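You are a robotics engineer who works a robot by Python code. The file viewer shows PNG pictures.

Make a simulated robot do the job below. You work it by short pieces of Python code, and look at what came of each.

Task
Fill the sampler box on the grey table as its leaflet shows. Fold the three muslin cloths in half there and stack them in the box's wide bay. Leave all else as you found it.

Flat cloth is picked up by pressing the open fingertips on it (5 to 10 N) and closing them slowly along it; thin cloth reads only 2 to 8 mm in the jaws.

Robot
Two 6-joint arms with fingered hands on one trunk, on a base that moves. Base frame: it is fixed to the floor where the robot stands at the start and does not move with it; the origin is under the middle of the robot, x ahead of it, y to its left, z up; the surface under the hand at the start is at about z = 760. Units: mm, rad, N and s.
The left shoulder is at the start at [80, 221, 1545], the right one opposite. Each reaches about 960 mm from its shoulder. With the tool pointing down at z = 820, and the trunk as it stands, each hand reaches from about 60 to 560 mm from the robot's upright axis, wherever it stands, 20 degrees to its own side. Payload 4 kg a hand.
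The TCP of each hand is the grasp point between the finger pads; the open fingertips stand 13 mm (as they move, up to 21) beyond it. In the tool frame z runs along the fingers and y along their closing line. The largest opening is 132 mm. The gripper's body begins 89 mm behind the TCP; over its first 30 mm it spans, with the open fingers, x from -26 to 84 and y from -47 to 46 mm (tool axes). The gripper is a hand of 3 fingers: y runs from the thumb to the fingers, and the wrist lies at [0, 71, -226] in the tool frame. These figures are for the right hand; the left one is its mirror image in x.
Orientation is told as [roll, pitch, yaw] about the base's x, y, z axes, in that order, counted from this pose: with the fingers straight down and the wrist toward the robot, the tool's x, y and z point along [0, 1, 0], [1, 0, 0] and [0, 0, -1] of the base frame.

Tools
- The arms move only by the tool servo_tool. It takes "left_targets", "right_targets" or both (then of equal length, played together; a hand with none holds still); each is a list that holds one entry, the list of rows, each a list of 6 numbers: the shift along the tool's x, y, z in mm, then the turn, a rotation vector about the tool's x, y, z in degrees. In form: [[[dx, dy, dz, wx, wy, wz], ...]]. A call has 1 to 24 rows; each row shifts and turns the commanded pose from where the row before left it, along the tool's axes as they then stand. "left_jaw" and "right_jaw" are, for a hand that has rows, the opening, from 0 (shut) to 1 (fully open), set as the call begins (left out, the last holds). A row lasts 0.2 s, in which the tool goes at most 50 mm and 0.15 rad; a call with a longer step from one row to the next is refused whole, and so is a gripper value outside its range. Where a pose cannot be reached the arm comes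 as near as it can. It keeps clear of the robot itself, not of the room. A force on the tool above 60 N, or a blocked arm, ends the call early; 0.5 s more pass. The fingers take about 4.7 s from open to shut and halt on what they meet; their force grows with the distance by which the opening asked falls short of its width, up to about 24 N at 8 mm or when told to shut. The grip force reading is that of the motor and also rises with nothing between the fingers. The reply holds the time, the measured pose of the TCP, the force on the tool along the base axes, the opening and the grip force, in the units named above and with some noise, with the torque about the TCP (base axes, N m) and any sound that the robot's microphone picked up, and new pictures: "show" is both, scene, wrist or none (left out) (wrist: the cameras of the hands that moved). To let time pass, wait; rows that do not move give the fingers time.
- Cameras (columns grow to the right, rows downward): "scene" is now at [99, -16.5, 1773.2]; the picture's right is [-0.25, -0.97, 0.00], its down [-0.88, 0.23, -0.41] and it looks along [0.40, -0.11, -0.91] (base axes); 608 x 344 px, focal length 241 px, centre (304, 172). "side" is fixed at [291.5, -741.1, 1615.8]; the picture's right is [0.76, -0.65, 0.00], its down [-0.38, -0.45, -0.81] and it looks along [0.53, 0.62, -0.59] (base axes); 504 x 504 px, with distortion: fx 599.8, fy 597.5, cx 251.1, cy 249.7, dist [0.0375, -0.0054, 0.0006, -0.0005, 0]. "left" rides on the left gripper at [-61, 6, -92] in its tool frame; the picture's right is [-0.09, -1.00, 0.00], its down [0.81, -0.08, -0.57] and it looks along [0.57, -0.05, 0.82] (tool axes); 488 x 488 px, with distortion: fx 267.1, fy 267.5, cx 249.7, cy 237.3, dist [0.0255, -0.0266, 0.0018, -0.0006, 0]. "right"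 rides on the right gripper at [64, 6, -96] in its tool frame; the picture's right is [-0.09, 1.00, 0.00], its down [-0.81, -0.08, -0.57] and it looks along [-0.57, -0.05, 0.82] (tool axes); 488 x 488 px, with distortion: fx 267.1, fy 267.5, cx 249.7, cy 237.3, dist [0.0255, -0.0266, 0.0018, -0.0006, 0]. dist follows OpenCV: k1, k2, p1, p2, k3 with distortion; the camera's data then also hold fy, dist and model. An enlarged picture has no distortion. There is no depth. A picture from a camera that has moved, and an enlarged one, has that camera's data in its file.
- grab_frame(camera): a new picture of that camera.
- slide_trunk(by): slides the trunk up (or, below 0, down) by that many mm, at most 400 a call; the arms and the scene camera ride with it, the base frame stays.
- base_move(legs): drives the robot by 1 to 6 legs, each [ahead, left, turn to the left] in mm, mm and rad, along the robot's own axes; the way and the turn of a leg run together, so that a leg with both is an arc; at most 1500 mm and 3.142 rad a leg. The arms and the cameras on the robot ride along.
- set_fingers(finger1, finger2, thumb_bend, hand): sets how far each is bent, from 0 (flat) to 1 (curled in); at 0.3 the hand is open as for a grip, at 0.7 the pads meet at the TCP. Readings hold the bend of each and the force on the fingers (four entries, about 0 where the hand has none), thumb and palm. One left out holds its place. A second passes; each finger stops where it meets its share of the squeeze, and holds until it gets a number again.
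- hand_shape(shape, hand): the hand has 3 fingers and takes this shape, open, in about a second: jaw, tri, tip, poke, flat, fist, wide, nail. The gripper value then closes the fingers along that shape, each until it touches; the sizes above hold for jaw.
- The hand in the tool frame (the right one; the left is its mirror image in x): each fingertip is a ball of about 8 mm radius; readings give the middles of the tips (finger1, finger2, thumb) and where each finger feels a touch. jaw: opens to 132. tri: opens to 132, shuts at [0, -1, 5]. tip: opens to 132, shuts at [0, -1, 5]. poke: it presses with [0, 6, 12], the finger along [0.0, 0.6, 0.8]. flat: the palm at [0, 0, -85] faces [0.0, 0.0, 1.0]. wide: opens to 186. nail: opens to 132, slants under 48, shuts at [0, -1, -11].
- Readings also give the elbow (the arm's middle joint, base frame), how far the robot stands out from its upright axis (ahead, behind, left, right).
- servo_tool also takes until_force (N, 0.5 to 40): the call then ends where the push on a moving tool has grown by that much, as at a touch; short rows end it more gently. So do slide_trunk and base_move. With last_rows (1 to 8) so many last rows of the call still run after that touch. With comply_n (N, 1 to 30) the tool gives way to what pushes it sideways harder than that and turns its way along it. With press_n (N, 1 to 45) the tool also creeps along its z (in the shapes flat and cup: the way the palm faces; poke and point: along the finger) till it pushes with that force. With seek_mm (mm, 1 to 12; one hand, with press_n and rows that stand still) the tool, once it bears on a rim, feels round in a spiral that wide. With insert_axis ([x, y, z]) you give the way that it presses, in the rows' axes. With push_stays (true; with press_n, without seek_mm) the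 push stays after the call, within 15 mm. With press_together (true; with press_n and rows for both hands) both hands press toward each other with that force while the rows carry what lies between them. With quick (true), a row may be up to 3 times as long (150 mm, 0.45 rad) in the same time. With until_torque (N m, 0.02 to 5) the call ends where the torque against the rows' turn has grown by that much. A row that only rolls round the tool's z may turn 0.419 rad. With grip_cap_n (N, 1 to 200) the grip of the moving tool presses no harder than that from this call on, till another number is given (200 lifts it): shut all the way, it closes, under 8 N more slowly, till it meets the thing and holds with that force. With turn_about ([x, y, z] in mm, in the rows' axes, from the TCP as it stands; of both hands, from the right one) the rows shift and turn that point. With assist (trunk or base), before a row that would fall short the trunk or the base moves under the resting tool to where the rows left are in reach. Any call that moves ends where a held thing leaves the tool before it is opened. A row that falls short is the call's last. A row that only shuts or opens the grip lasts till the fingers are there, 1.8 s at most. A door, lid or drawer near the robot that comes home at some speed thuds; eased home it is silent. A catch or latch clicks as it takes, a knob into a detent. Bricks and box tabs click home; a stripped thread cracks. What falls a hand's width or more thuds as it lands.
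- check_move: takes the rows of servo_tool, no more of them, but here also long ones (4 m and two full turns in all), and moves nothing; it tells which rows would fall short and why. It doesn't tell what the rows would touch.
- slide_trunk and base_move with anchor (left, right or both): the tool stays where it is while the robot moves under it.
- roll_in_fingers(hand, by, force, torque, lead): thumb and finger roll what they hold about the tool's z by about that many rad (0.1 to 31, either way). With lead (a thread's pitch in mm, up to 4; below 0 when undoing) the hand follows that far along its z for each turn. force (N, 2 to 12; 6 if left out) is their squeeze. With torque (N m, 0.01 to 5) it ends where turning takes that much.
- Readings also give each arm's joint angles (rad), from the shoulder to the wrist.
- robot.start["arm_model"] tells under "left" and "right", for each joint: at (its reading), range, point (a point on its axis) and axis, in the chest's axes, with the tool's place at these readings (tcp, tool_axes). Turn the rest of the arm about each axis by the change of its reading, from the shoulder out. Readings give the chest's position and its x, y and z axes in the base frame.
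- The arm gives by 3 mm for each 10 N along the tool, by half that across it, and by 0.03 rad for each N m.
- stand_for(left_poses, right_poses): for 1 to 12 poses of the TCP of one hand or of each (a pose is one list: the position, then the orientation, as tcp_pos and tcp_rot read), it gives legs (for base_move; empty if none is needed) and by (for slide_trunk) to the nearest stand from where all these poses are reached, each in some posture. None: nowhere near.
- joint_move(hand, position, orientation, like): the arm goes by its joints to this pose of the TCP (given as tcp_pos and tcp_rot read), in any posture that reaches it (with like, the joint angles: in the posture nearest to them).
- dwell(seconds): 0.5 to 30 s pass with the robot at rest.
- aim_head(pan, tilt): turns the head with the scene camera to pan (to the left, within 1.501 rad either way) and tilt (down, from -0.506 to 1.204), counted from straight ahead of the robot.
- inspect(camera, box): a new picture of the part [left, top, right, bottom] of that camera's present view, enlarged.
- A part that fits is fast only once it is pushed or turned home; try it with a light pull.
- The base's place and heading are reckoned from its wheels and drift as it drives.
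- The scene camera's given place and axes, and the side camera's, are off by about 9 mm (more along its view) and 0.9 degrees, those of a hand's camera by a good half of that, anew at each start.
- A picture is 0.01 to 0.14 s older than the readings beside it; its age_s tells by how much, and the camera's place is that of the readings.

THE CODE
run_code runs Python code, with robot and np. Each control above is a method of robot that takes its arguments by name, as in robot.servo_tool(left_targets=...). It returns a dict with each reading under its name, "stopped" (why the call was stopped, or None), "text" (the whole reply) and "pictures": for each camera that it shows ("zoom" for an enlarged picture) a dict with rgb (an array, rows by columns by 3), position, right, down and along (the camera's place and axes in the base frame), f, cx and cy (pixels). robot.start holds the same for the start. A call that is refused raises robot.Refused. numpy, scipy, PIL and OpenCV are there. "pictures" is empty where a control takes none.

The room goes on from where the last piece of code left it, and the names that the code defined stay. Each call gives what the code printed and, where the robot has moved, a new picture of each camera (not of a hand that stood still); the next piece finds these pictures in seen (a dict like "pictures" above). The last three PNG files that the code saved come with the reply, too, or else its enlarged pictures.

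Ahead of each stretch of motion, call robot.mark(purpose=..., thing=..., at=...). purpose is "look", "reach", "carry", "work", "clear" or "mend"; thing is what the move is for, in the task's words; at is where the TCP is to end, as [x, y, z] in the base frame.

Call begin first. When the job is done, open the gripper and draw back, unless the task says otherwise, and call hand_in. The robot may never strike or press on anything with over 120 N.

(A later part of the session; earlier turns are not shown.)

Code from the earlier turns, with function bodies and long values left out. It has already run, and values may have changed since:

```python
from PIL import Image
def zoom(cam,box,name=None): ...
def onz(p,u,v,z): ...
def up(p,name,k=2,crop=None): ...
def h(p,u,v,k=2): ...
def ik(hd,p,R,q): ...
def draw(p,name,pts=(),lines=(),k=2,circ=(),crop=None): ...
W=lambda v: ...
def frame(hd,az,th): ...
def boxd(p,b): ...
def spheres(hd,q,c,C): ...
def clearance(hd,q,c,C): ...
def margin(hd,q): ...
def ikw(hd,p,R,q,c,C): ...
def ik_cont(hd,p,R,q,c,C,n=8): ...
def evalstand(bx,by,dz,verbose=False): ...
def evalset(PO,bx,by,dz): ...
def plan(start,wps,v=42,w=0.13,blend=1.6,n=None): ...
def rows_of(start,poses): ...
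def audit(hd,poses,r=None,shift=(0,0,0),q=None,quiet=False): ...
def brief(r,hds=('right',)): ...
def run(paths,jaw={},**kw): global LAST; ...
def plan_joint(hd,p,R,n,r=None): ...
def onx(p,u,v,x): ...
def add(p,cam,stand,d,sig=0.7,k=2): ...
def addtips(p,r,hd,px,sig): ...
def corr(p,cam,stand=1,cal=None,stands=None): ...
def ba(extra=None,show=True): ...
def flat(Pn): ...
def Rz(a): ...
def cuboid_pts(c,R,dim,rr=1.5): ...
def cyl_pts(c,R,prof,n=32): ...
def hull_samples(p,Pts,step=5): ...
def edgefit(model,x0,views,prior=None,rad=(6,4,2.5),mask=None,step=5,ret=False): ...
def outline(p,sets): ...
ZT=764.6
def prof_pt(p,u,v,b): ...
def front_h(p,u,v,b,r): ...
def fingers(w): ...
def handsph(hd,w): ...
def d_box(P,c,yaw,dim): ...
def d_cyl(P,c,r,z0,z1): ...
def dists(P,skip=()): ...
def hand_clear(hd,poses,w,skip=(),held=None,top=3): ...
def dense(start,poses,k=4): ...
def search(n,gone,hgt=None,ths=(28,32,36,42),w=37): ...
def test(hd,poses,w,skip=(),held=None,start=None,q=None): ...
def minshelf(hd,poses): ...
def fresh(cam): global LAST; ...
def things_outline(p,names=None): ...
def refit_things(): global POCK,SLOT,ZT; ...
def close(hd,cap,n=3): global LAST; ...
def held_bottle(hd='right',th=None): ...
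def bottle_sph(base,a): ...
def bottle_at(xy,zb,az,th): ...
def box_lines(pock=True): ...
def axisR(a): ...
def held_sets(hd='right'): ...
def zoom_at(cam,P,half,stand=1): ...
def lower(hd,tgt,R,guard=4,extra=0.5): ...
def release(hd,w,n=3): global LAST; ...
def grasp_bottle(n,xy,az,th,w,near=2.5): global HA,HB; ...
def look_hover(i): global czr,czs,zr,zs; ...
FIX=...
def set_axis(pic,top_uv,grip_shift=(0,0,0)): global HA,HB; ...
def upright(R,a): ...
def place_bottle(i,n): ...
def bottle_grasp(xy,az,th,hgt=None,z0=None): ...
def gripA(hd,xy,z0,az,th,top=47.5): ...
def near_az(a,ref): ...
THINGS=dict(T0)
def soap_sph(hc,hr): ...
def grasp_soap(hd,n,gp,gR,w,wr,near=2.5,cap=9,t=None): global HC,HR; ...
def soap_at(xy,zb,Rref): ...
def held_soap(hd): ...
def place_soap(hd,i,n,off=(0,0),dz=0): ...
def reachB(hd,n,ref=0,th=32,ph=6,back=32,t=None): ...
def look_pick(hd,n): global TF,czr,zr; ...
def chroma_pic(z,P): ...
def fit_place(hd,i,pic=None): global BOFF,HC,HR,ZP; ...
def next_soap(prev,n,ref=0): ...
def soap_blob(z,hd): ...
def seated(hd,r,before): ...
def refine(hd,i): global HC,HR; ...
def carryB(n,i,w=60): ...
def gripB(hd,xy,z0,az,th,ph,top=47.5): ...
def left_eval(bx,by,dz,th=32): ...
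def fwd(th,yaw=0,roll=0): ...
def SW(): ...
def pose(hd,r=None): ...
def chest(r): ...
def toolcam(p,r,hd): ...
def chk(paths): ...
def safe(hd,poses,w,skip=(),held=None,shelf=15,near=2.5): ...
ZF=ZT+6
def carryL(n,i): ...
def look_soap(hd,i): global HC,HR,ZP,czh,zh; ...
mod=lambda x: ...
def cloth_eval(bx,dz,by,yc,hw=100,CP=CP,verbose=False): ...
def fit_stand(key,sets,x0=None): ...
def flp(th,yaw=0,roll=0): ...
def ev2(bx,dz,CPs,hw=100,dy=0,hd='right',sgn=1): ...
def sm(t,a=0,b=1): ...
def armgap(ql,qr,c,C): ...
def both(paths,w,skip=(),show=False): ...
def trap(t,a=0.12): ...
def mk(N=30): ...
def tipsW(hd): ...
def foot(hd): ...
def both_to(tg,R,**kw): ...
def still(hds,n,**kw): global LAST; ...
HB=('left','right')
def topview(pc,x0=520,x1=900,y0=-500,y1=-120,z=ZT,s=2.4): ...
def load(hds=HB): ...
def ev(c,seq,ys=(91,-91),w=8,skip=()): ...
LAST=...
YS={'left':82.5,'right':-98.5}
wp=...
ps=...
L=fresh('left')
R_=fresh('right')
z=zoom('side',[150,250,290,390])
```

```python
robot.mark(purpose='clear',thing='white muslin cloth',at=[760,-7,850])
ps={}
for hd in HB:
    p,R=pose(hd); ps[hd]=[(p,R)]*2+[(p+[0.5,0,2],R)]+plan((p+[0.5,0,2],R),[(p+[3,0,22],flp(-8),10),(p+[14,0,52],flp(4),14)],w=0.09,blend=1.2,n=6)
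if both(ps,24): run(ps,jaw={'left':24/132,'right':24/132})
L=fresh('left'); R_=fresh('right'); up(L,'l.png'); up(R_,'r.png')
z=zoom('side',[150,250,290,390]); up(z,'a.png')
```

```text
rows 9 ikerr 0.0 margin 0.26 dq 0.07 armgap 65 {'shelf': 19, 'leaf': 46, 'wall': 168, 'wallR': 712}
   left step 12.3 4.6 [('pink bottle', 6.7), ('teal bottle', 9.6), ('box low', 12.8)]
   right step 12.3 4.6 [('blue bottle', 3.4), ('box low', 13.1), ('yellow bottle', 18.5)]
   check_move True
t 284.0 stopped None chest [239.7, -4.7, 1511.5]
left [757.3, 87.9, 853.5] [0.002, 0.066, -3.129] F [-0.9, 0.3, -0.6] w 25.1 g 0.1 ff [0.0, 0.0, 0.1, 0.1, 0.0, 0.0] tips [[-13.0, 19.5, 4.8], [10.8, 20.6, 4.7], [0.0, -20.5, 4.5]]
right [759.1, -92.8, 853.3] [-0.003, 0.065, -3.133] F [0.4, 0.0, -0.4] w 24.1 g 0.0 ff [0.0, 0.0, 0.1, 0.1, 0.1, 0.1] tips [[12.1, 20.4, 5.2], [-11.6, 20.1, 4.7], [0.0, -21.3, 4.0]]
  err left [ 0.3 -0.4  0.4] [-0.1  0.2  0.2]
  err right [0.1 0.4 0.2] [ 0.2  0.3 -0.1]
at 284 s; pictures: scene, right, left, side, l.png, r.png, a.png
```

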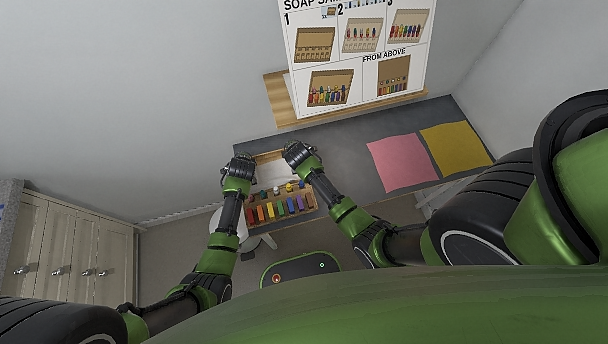

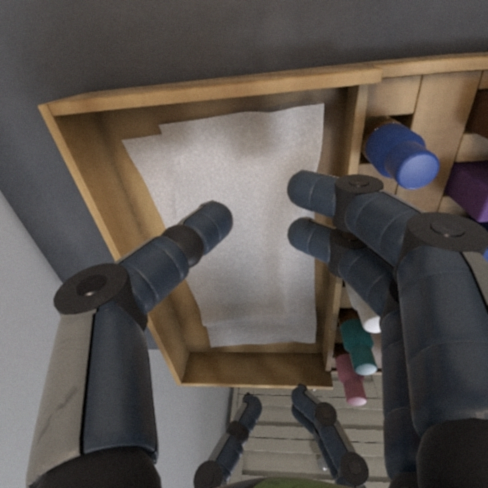

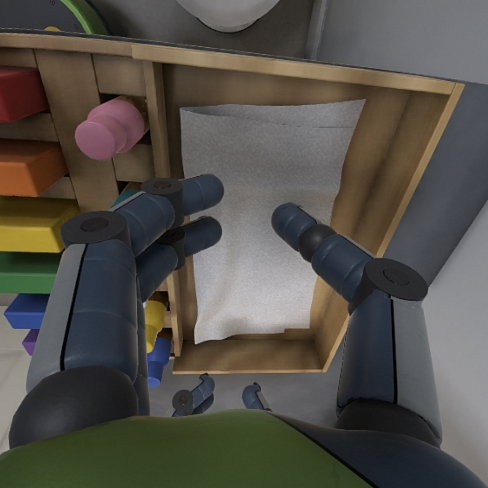

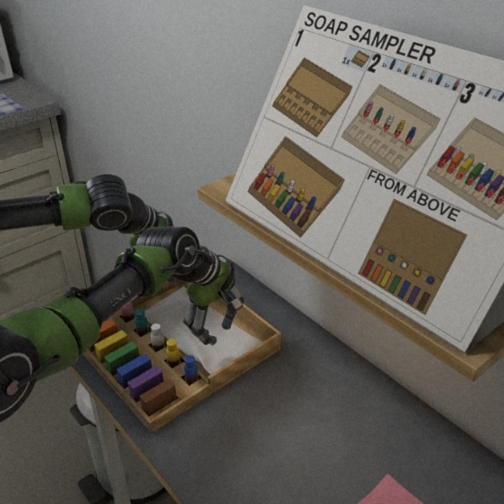

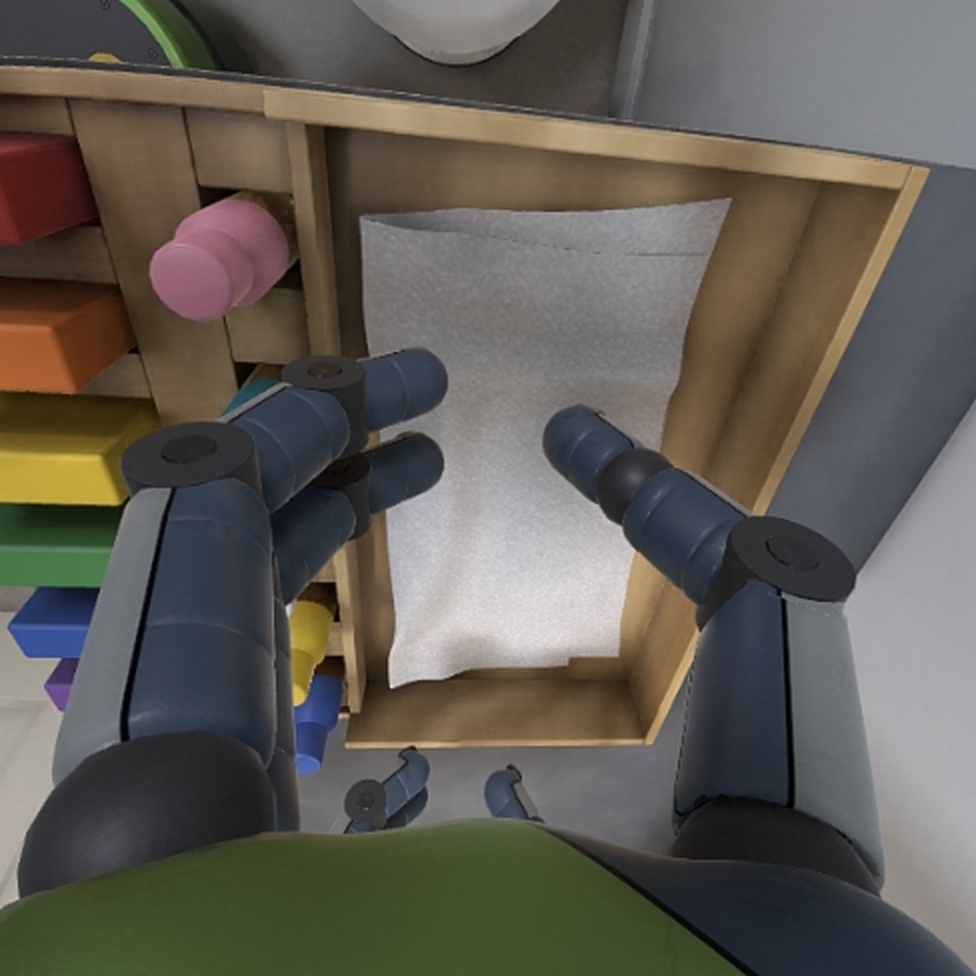

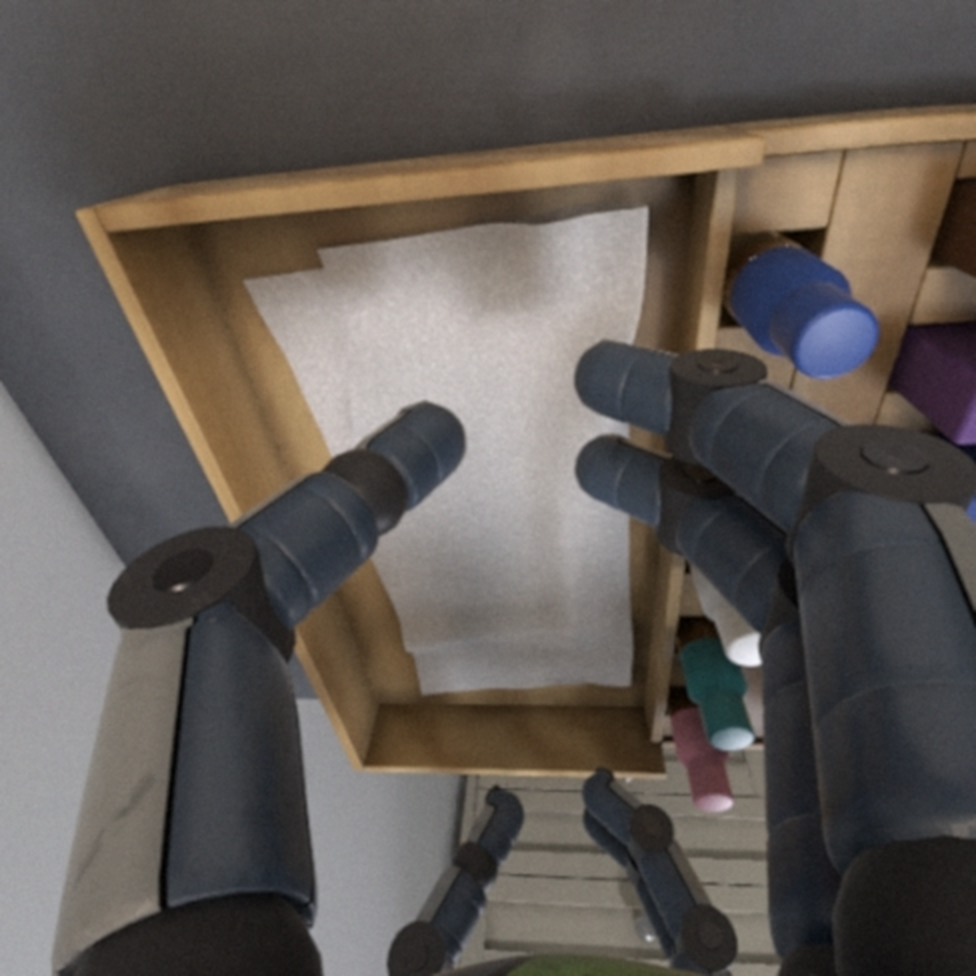

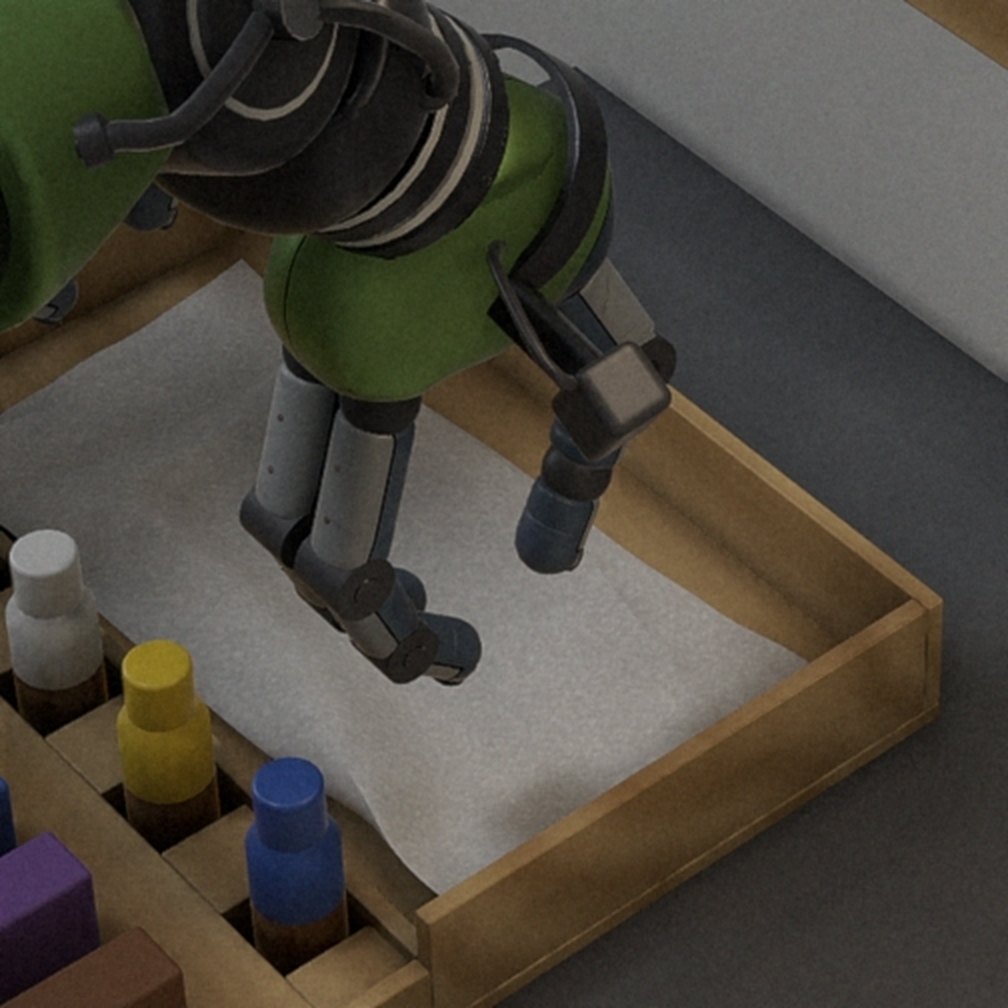

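```python
Lc=corr(L,'left',4); Rc=corr(R_,'right',4)
q={'bottomL':(Lc,731,198,769),'topL':(Lc,708,255,772),'foldL':(Lc,360,216,773),'bottomR':(Rc,245,282,769),'topR':(Rc,318,250,772),'foldR':(Rc,648,207,774)}
W={k:onz(*h(v[0],v[1],v[2]),v[3]) for k,v in q.items()}; print(W)
print(np.linalg.norm(W['bottomL']-W['topL']),np.linalg.norm(W['bottomR']-W['topR']))
a=topview(Lc,x0=680,x1=900,y0=-160,y1=160,z=771,s=3); b=topview(Rc,x0=680,x1=900,y0=-160,y1=160,z=771,s=3)
im=Image.new('RGB',(a.width,2*a.height)); im.paste(a,(0,0)); im.paste(b,(0,a.height)); im.save('t.png')
zz,zc=zoom_at('scene',[690,-700,ZT],50,4); topview(zc,x0=520,x1=880,y0=-1010,y1=-420,s=2).save('p.png')
```

```text
{'bottomL': array([834.4, 129.7, 769. ]), 'topL': array([831.1, 112.1, 772. ]), 'foldL': array([713.3, 114.5, 773. ]), 'bottomR': array([ 855.9, -115.2,  769. ]), 'topR': array([ 825.7, -124. ,  772. ]), 'foldR': array([ 721.1, -128.2,  774. ])}
18.200311275892073 31.59830595986413
at 284 s; pictures: t.png, p.png
```

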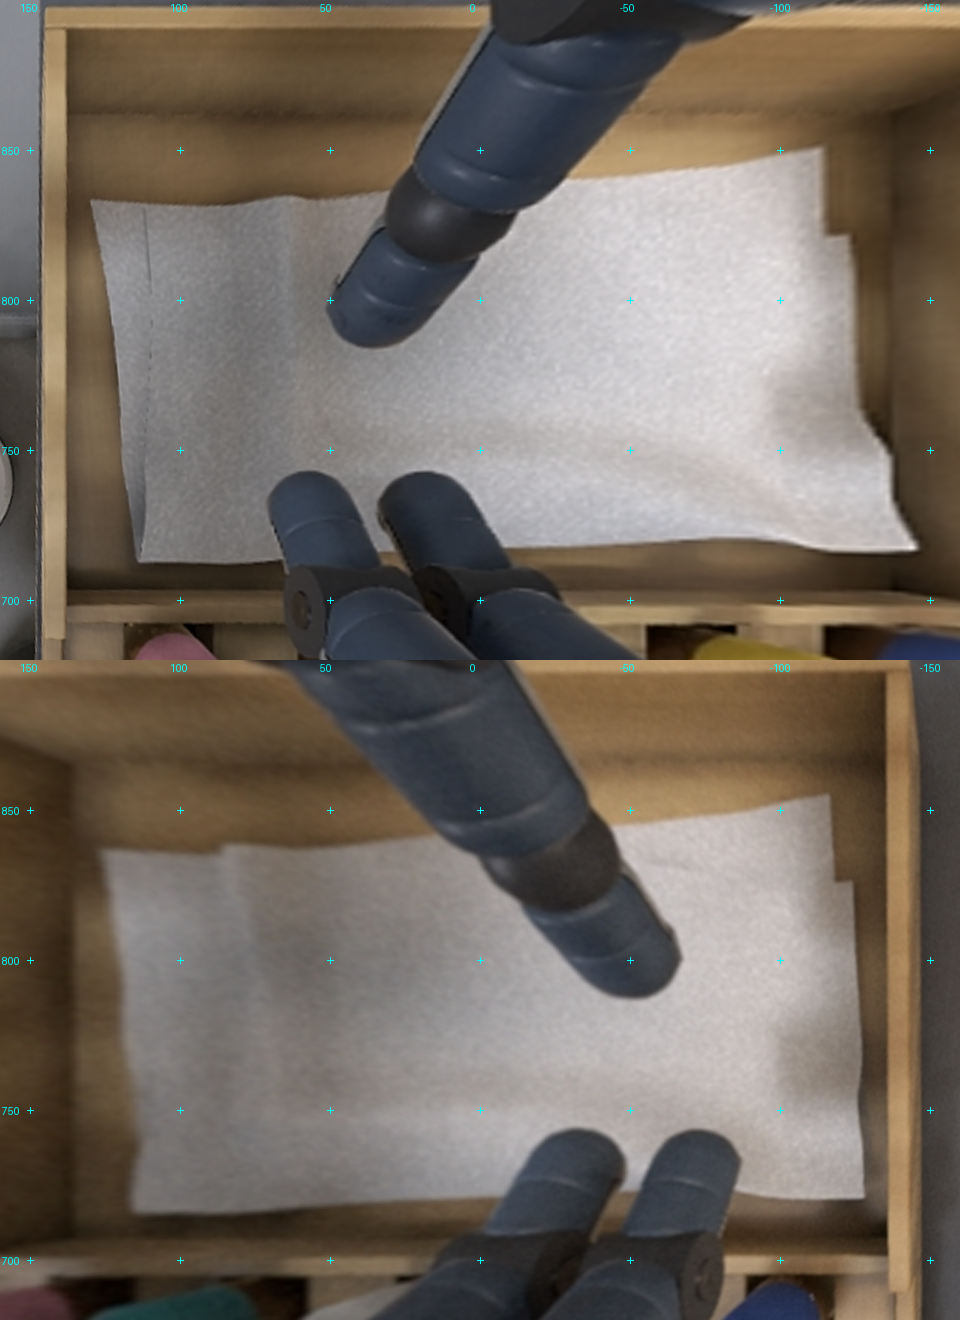

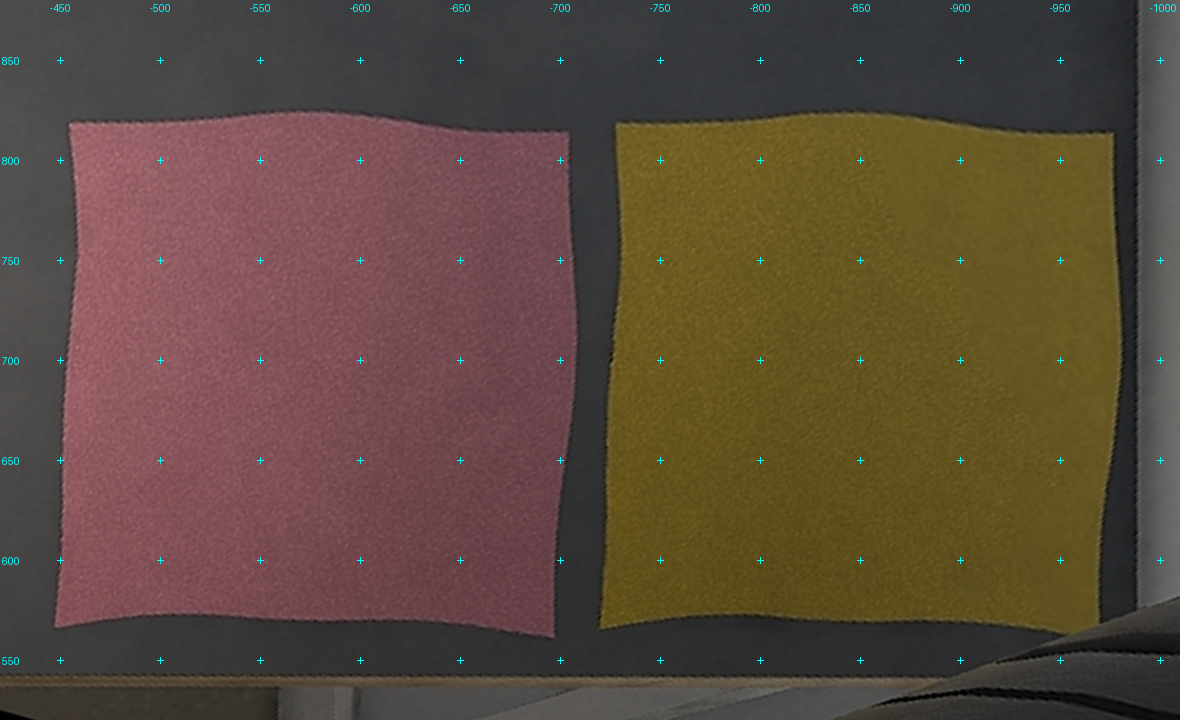

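```python
Rs=flp(-8); off=Rs@np.array([0,-20.7,4.2]); print(off)
ct={'left':np.array([800,93,0]),'right':np.array([796,-104,0])}
td={hd:np.r_[(ct[hd]-off)[:2],790] for hd in HB}
ps={hd:plan(pose(hd),[(td[hd]+[-3,0,22],flp(-3)),(td[hd],Rs,9)],v=16,w=0.09,blend=1.2,n=6) for hd in HB}
dd={'left':np.array([2,12,0]),'right':np.array([22,3,0])}
both({hd:ps[hd]+[(td[hd]+[0,0,-5],Rs),(td[hd]+dd[hd]+[0,0,-5],Rs),(td[hd]+dd[hd]+[-5,0,30],flp(5))] for hd in HB},24,skip=('box floor','floor','table'))
print(list(FIX), ZF)
```

```text
[19.9  0.  -7. ]
rows 9 ikerr 0.0 margin 0.23 dq 0.34 armgap 68 {'shelf': 24, 'leaf': 52, 'wall': 118, 'wallR': 715}
   left step 35.4 13.0 [('box L', 13.3), ('box back', 20.4), ('pink bottle', 29.2)]
   right step 35.4 13.0 [('box back', 9.1), ('box R', 13.9), ('blue bottle', 26.8)]
   check_move True
['box low', 'box back', 'box R', 'box L', 'wall', 'table'] 767.2282419558483
at 284 s; pictures: scene, side
```

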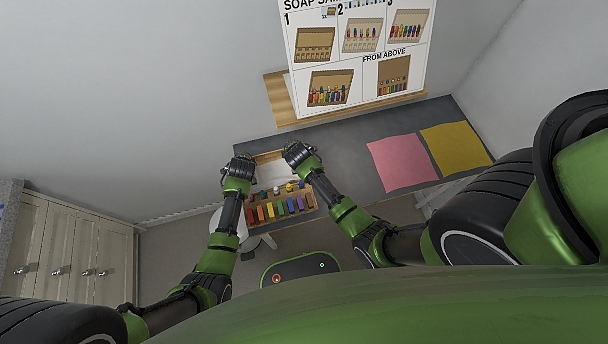

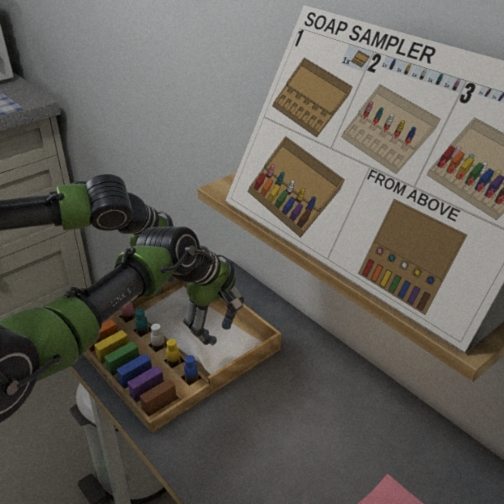

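```python
robot.mark(purpose='work',thing='white muslin cloth',at=[790,-3,786])
run(ps); T0={hd:(np.array(LAST[hd+'_ft_force']),np.array(LAST[hd+'_wrist_torque'])) for hd in HB}
r=still(HB,5,press_n=3); load()
L=fresh('left'); R_=fresh('right'); up(L,'l.png'); up(R_,'r.png')
```

```text
t 285.8 stopped None chest [240.3, -4.6, 1511.5]
left [780.6, 97.5, 790.1] [-0.004, -0.136, -3.129] F [-0.4, 0.2, 0.0] w 25.1 g 0.0 ff [0.0, 0.0, 0.0, 0.1, 0.0, 0.0] tips [[-13.0, 19.5, 4.8], [10.8, 20.6, 4.7], [0.0, -20.5, 4.5]]
right [778.6, -100.4, 790.0] [0.003, -0.141, -3.133] F [-0.1, 0.3, -0.4] w 24.1 g 0.1 ff [0.1, 0.0, 0.0, 0.1, 0.1, 0.0] tips [[12.1, 20.4, 5.2], [-11.6, 20.1, 4.7], [0.0, -21.3, 4.0]]
  err left [0.1 0.3 0.1] [ 0.2 -0.2  0.1]
  err right [ 0.2 -0.5 -0. ] [-0.2  0.1 -0. ]
t 287.4 stopped None chest [239.9, -4.7, 1511.6]
left [779.7, 97.2, 784.1] [-0.004, -0.134, -3.129] F [0.3, 0.1, 1.5] w 24.9 g 0.1 ff [0.0, 0.1, 0.0, 0.1, 0.0, 0.0] tips [[-13.0, 19.5, 4.8], [10.8, 20.6, 4.7], [0.0, -20.5, 4.5]]
right [778.0, -100.3, 783.9] [0.002, -0.14, -3.133] F [0.8, -0.3, 1.1] w 24.1 g 0.0 ff [0.0, 0.1, 0.0, 0.0, 0.0, 0.0] tips [[12.1, 20.4, 5.2], [-11.6, 20.1, 4.7], [0.0, -21.3, 4.0]]
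  left F [ 0.7 -0.1  1.5] centre of push x,y [-66.1  -5.8] None
  right F [ 0.9 -0.6  1.5] centre of push x,y [-54.5  45.2] None
at 287 s; pictures: scene, right, left, side, l.png, r.png
```

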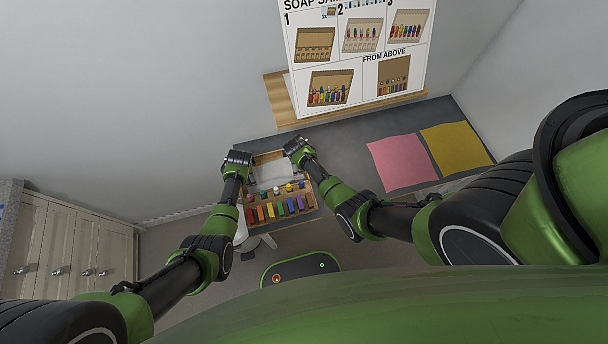

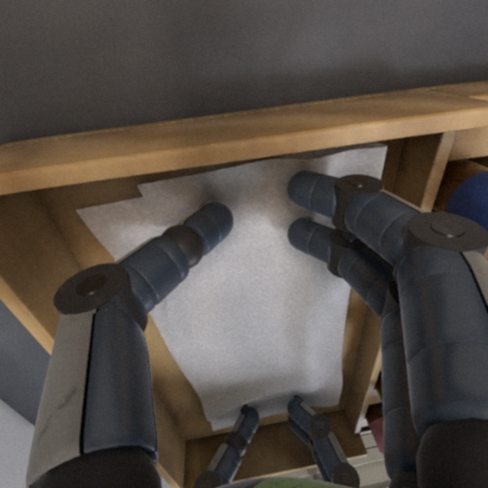

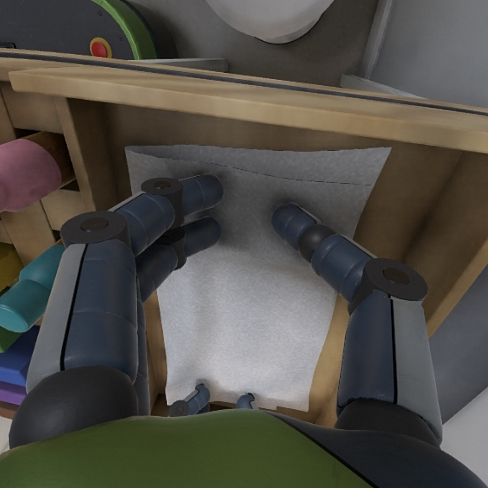

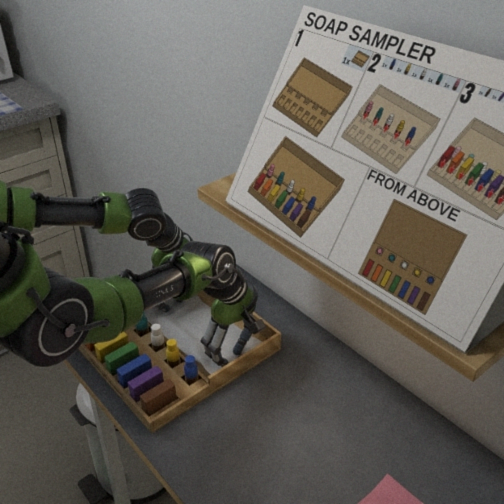

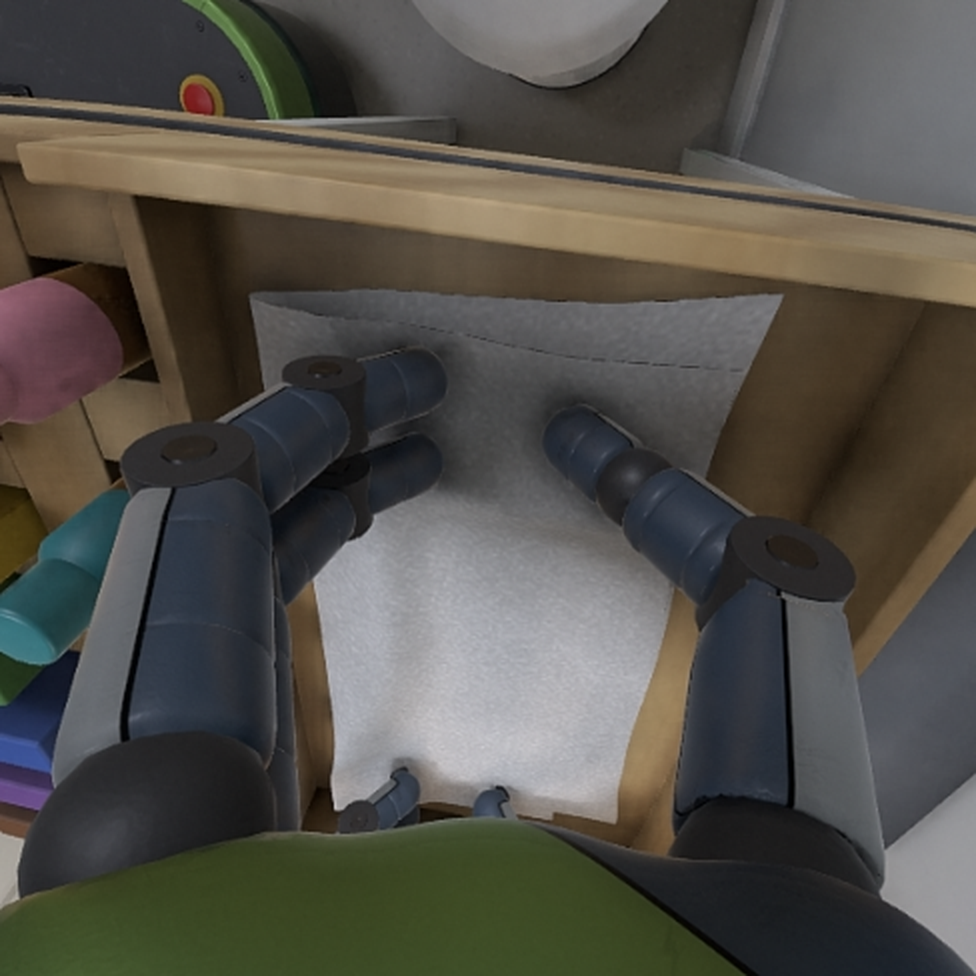

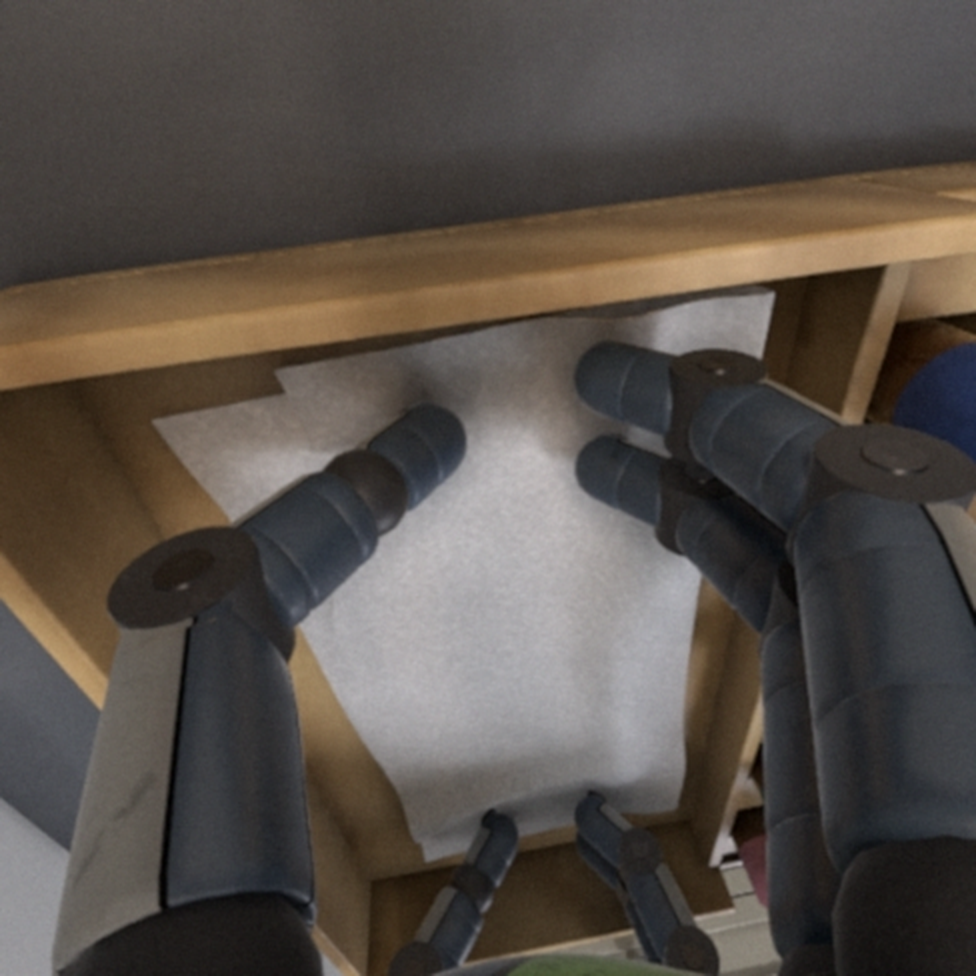

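```python
ps={}
for hd in HB:
    p,R=pose(hd); p1=p+[0,0,-0.6]; ps[hd]=[(p1,R)]+plan((p1,R),[(p1+dd[hd],R)],v=5,blend=1,n=5)
run(ps); load()
L=fresh('left'); R_=fresh('right'); up(L,'l.png'); up(R_,'r.png')
```

```text
t 289.2 stopped None chest [239.4, -4.6, 1511.5]
left [781.4, 109.3, 784.3] [-0.004, -0.134, -3.131] F [-0.1, -0.8, 2.1] w 25.1 g 0.0 ff [0.1, 0.1, 0.0, 0.0, 0.0, 0.0] tips [[-13.0, 19.5, 4.8], [10.8, 20.6, 4.7], [0.0, -20.5, 4.5]]
right [799.4, -97.0, 784.1] [0.002, -0.138, -3.133] F [-1.0, 0.0, 2.2] w 23.2 g 0.1 ff [0.1, 0.0, 0.0, 0.0, 0.1, 0.0] tips [[12.1, 20.4, 5.2], [-11.6, 20.1, 4.7], [0.0, -21.3, 4.0]]
  err left [-0.2  0.1  0.8] [-0.  -0.  -0.1]
  err right [-0.6  0.1  0.8] [-0.  -0.1  0. ]
  left F [ 0.3 -1.   2.1] centre of push x,y [-6.6 11. ] None
  right F [-0.9 -0.3  2.6] centre of push x,y [23.7 43.8] None
at 289 s; pictures: scene, right, left, side, l.png, r.png
```

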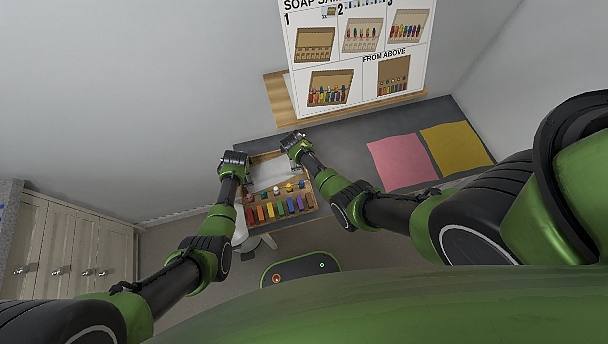

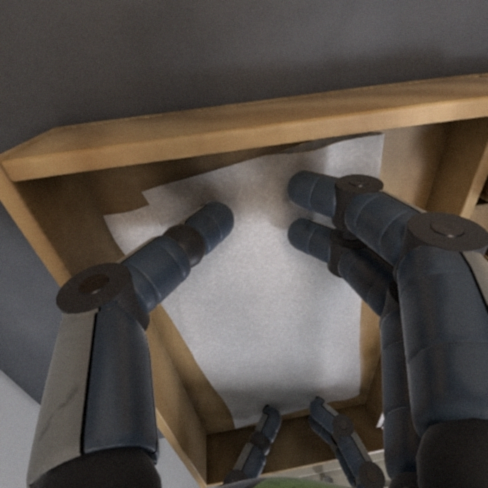

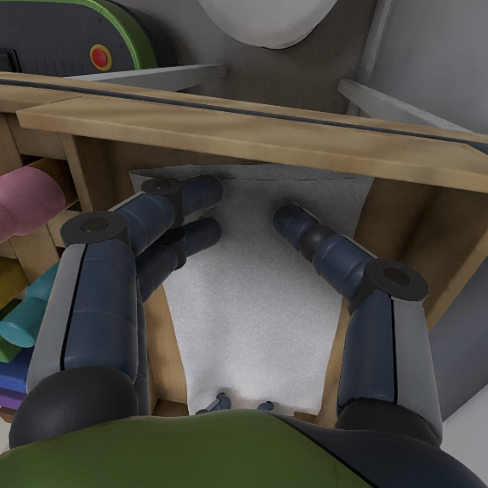

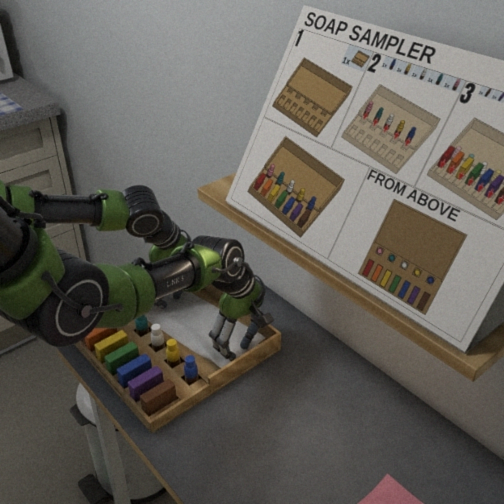

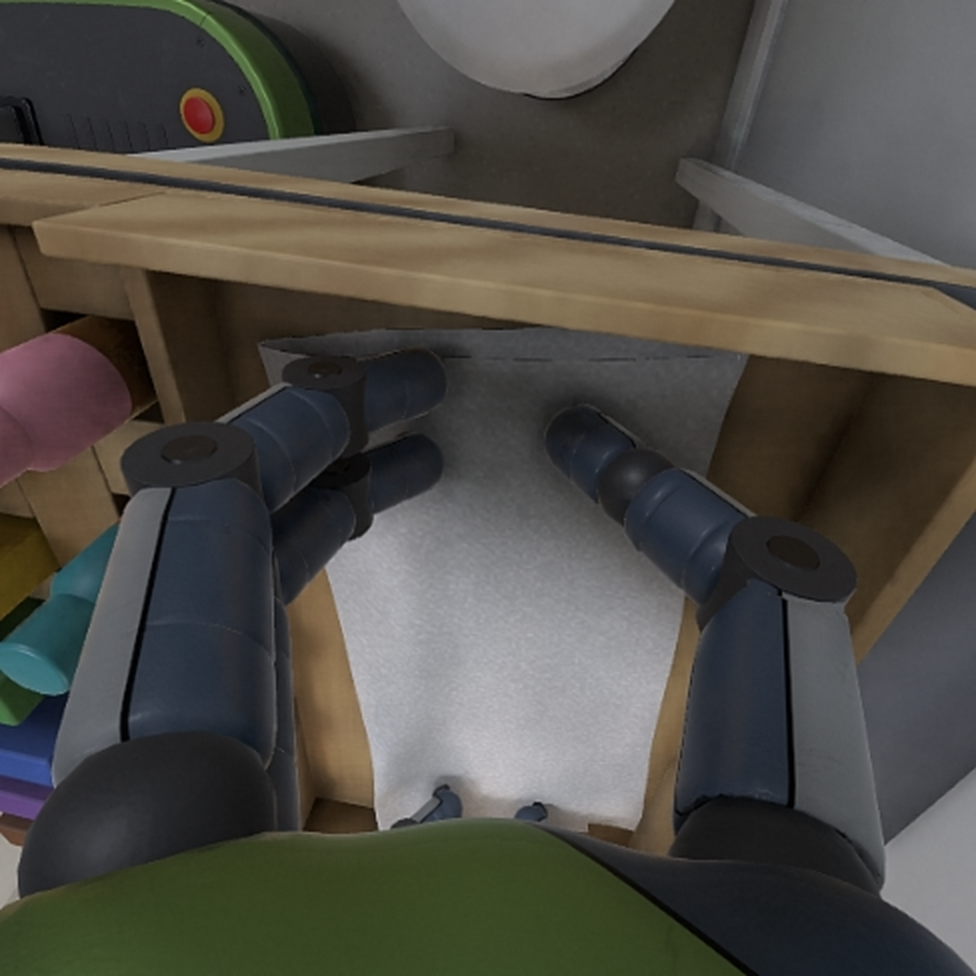

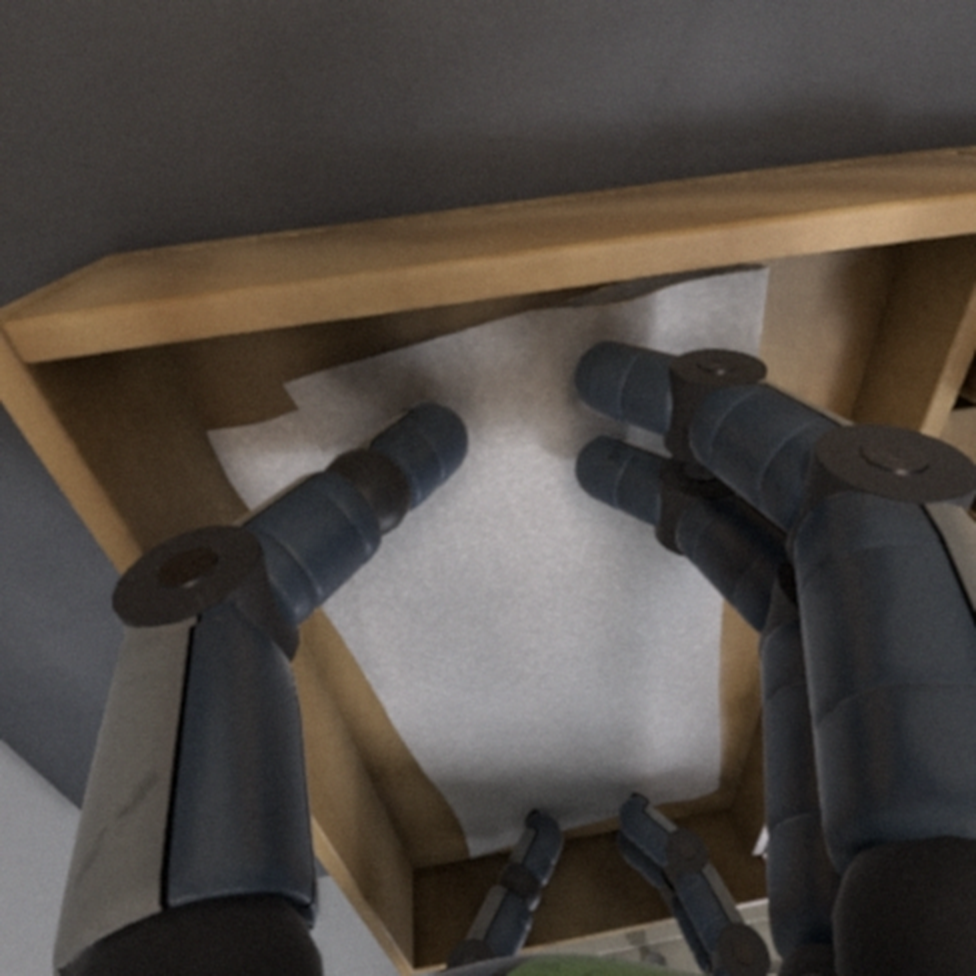

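```python
robot.mark(purpose='clear',thing='white muslin cloth',at=[745,0,868])
ps={}
for hd,y in (('left',92),('right',-92)):
    p,R=pose(hd); ps[hd]=plan((p,R),[(p+[0,0,10],R,7),(p+[-14,0,40],flp(0),16),(np.array([748,y,868]),flp(2),22)],w=0.1,blend=1.2,n=7)
if both(ps,30,skip=('table',)): run(ps)
L=fresh('left'); R_=fresh('right'); Lc=corr(L,'left',4); Rc=corr(R_,'right',4)
def bayview(z=771,name='t.png'):
    a=topview(Lc,x0=680,x1=900,y0=-160,y1=160,z=z,s=3); b=topview(Rc,x0=680,x1=900,y0=-160,y1=160,z=z,s=3)
    im=Image.new('RGB',(a.width,2*a.height)); im.paste(a,(0,0)); im.paste(b,(0,a.height)); im.save(name)
bayview(); z=zoom('side',[150,250,290,390]); up(z,'a.png')
```

```text
rows 7 ikerr 0.0 margin 0.23 dq 0.14 armgap 68 {'shelf': 17, 'leaf': 45, 'wall': 120, 'wallR': 712}
   left step 21.3 3.4 [('box L', 13.2), ('box back', 21.4), ('pink bottle', 25.0)]
   right step 22.6 3.5 [('box back', 9.4), ('box R', 16.6), ('blue bottle', 32.8)]
   check_move True
t 291.1 stopped None chest [239.1, -4.6, 1511.5]
left [748.6, 96.2, 867.5] [0.005, 0.033, -3.131] F [-0.5, 0.4, -0.6] w 24.9 g 0.0 ff [0.0, 0.1, 0.1, 0.1, 0.0, 0.0] tips [[-13.0, 19.5, 4.8], [10.8, 20.6, 4.7], [0.0, -20.5, 4.5]]
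right [750.0, -88.3, 867.0] [0.002, 0.031, -3.133] F [1.1, -0.4, 0.1] w 23.9 g 0.1 ff [0.1, 0.0, 0.0, 0.1, 0.1, 0.1] tips [[12.1, 20.4, 5.2], [-11.6, 20.1, 4.7], [0.0, -21.3, 4.0]]
  err left [ 0.2  0.4 -0.5] [-0.3  0.1  0. ]
  err right [-0.2 -0.2 -1. ] [-0.1  0.2 -0.1]
at 291 s; pictures: scene, right, left, side, t.png, a.png
```

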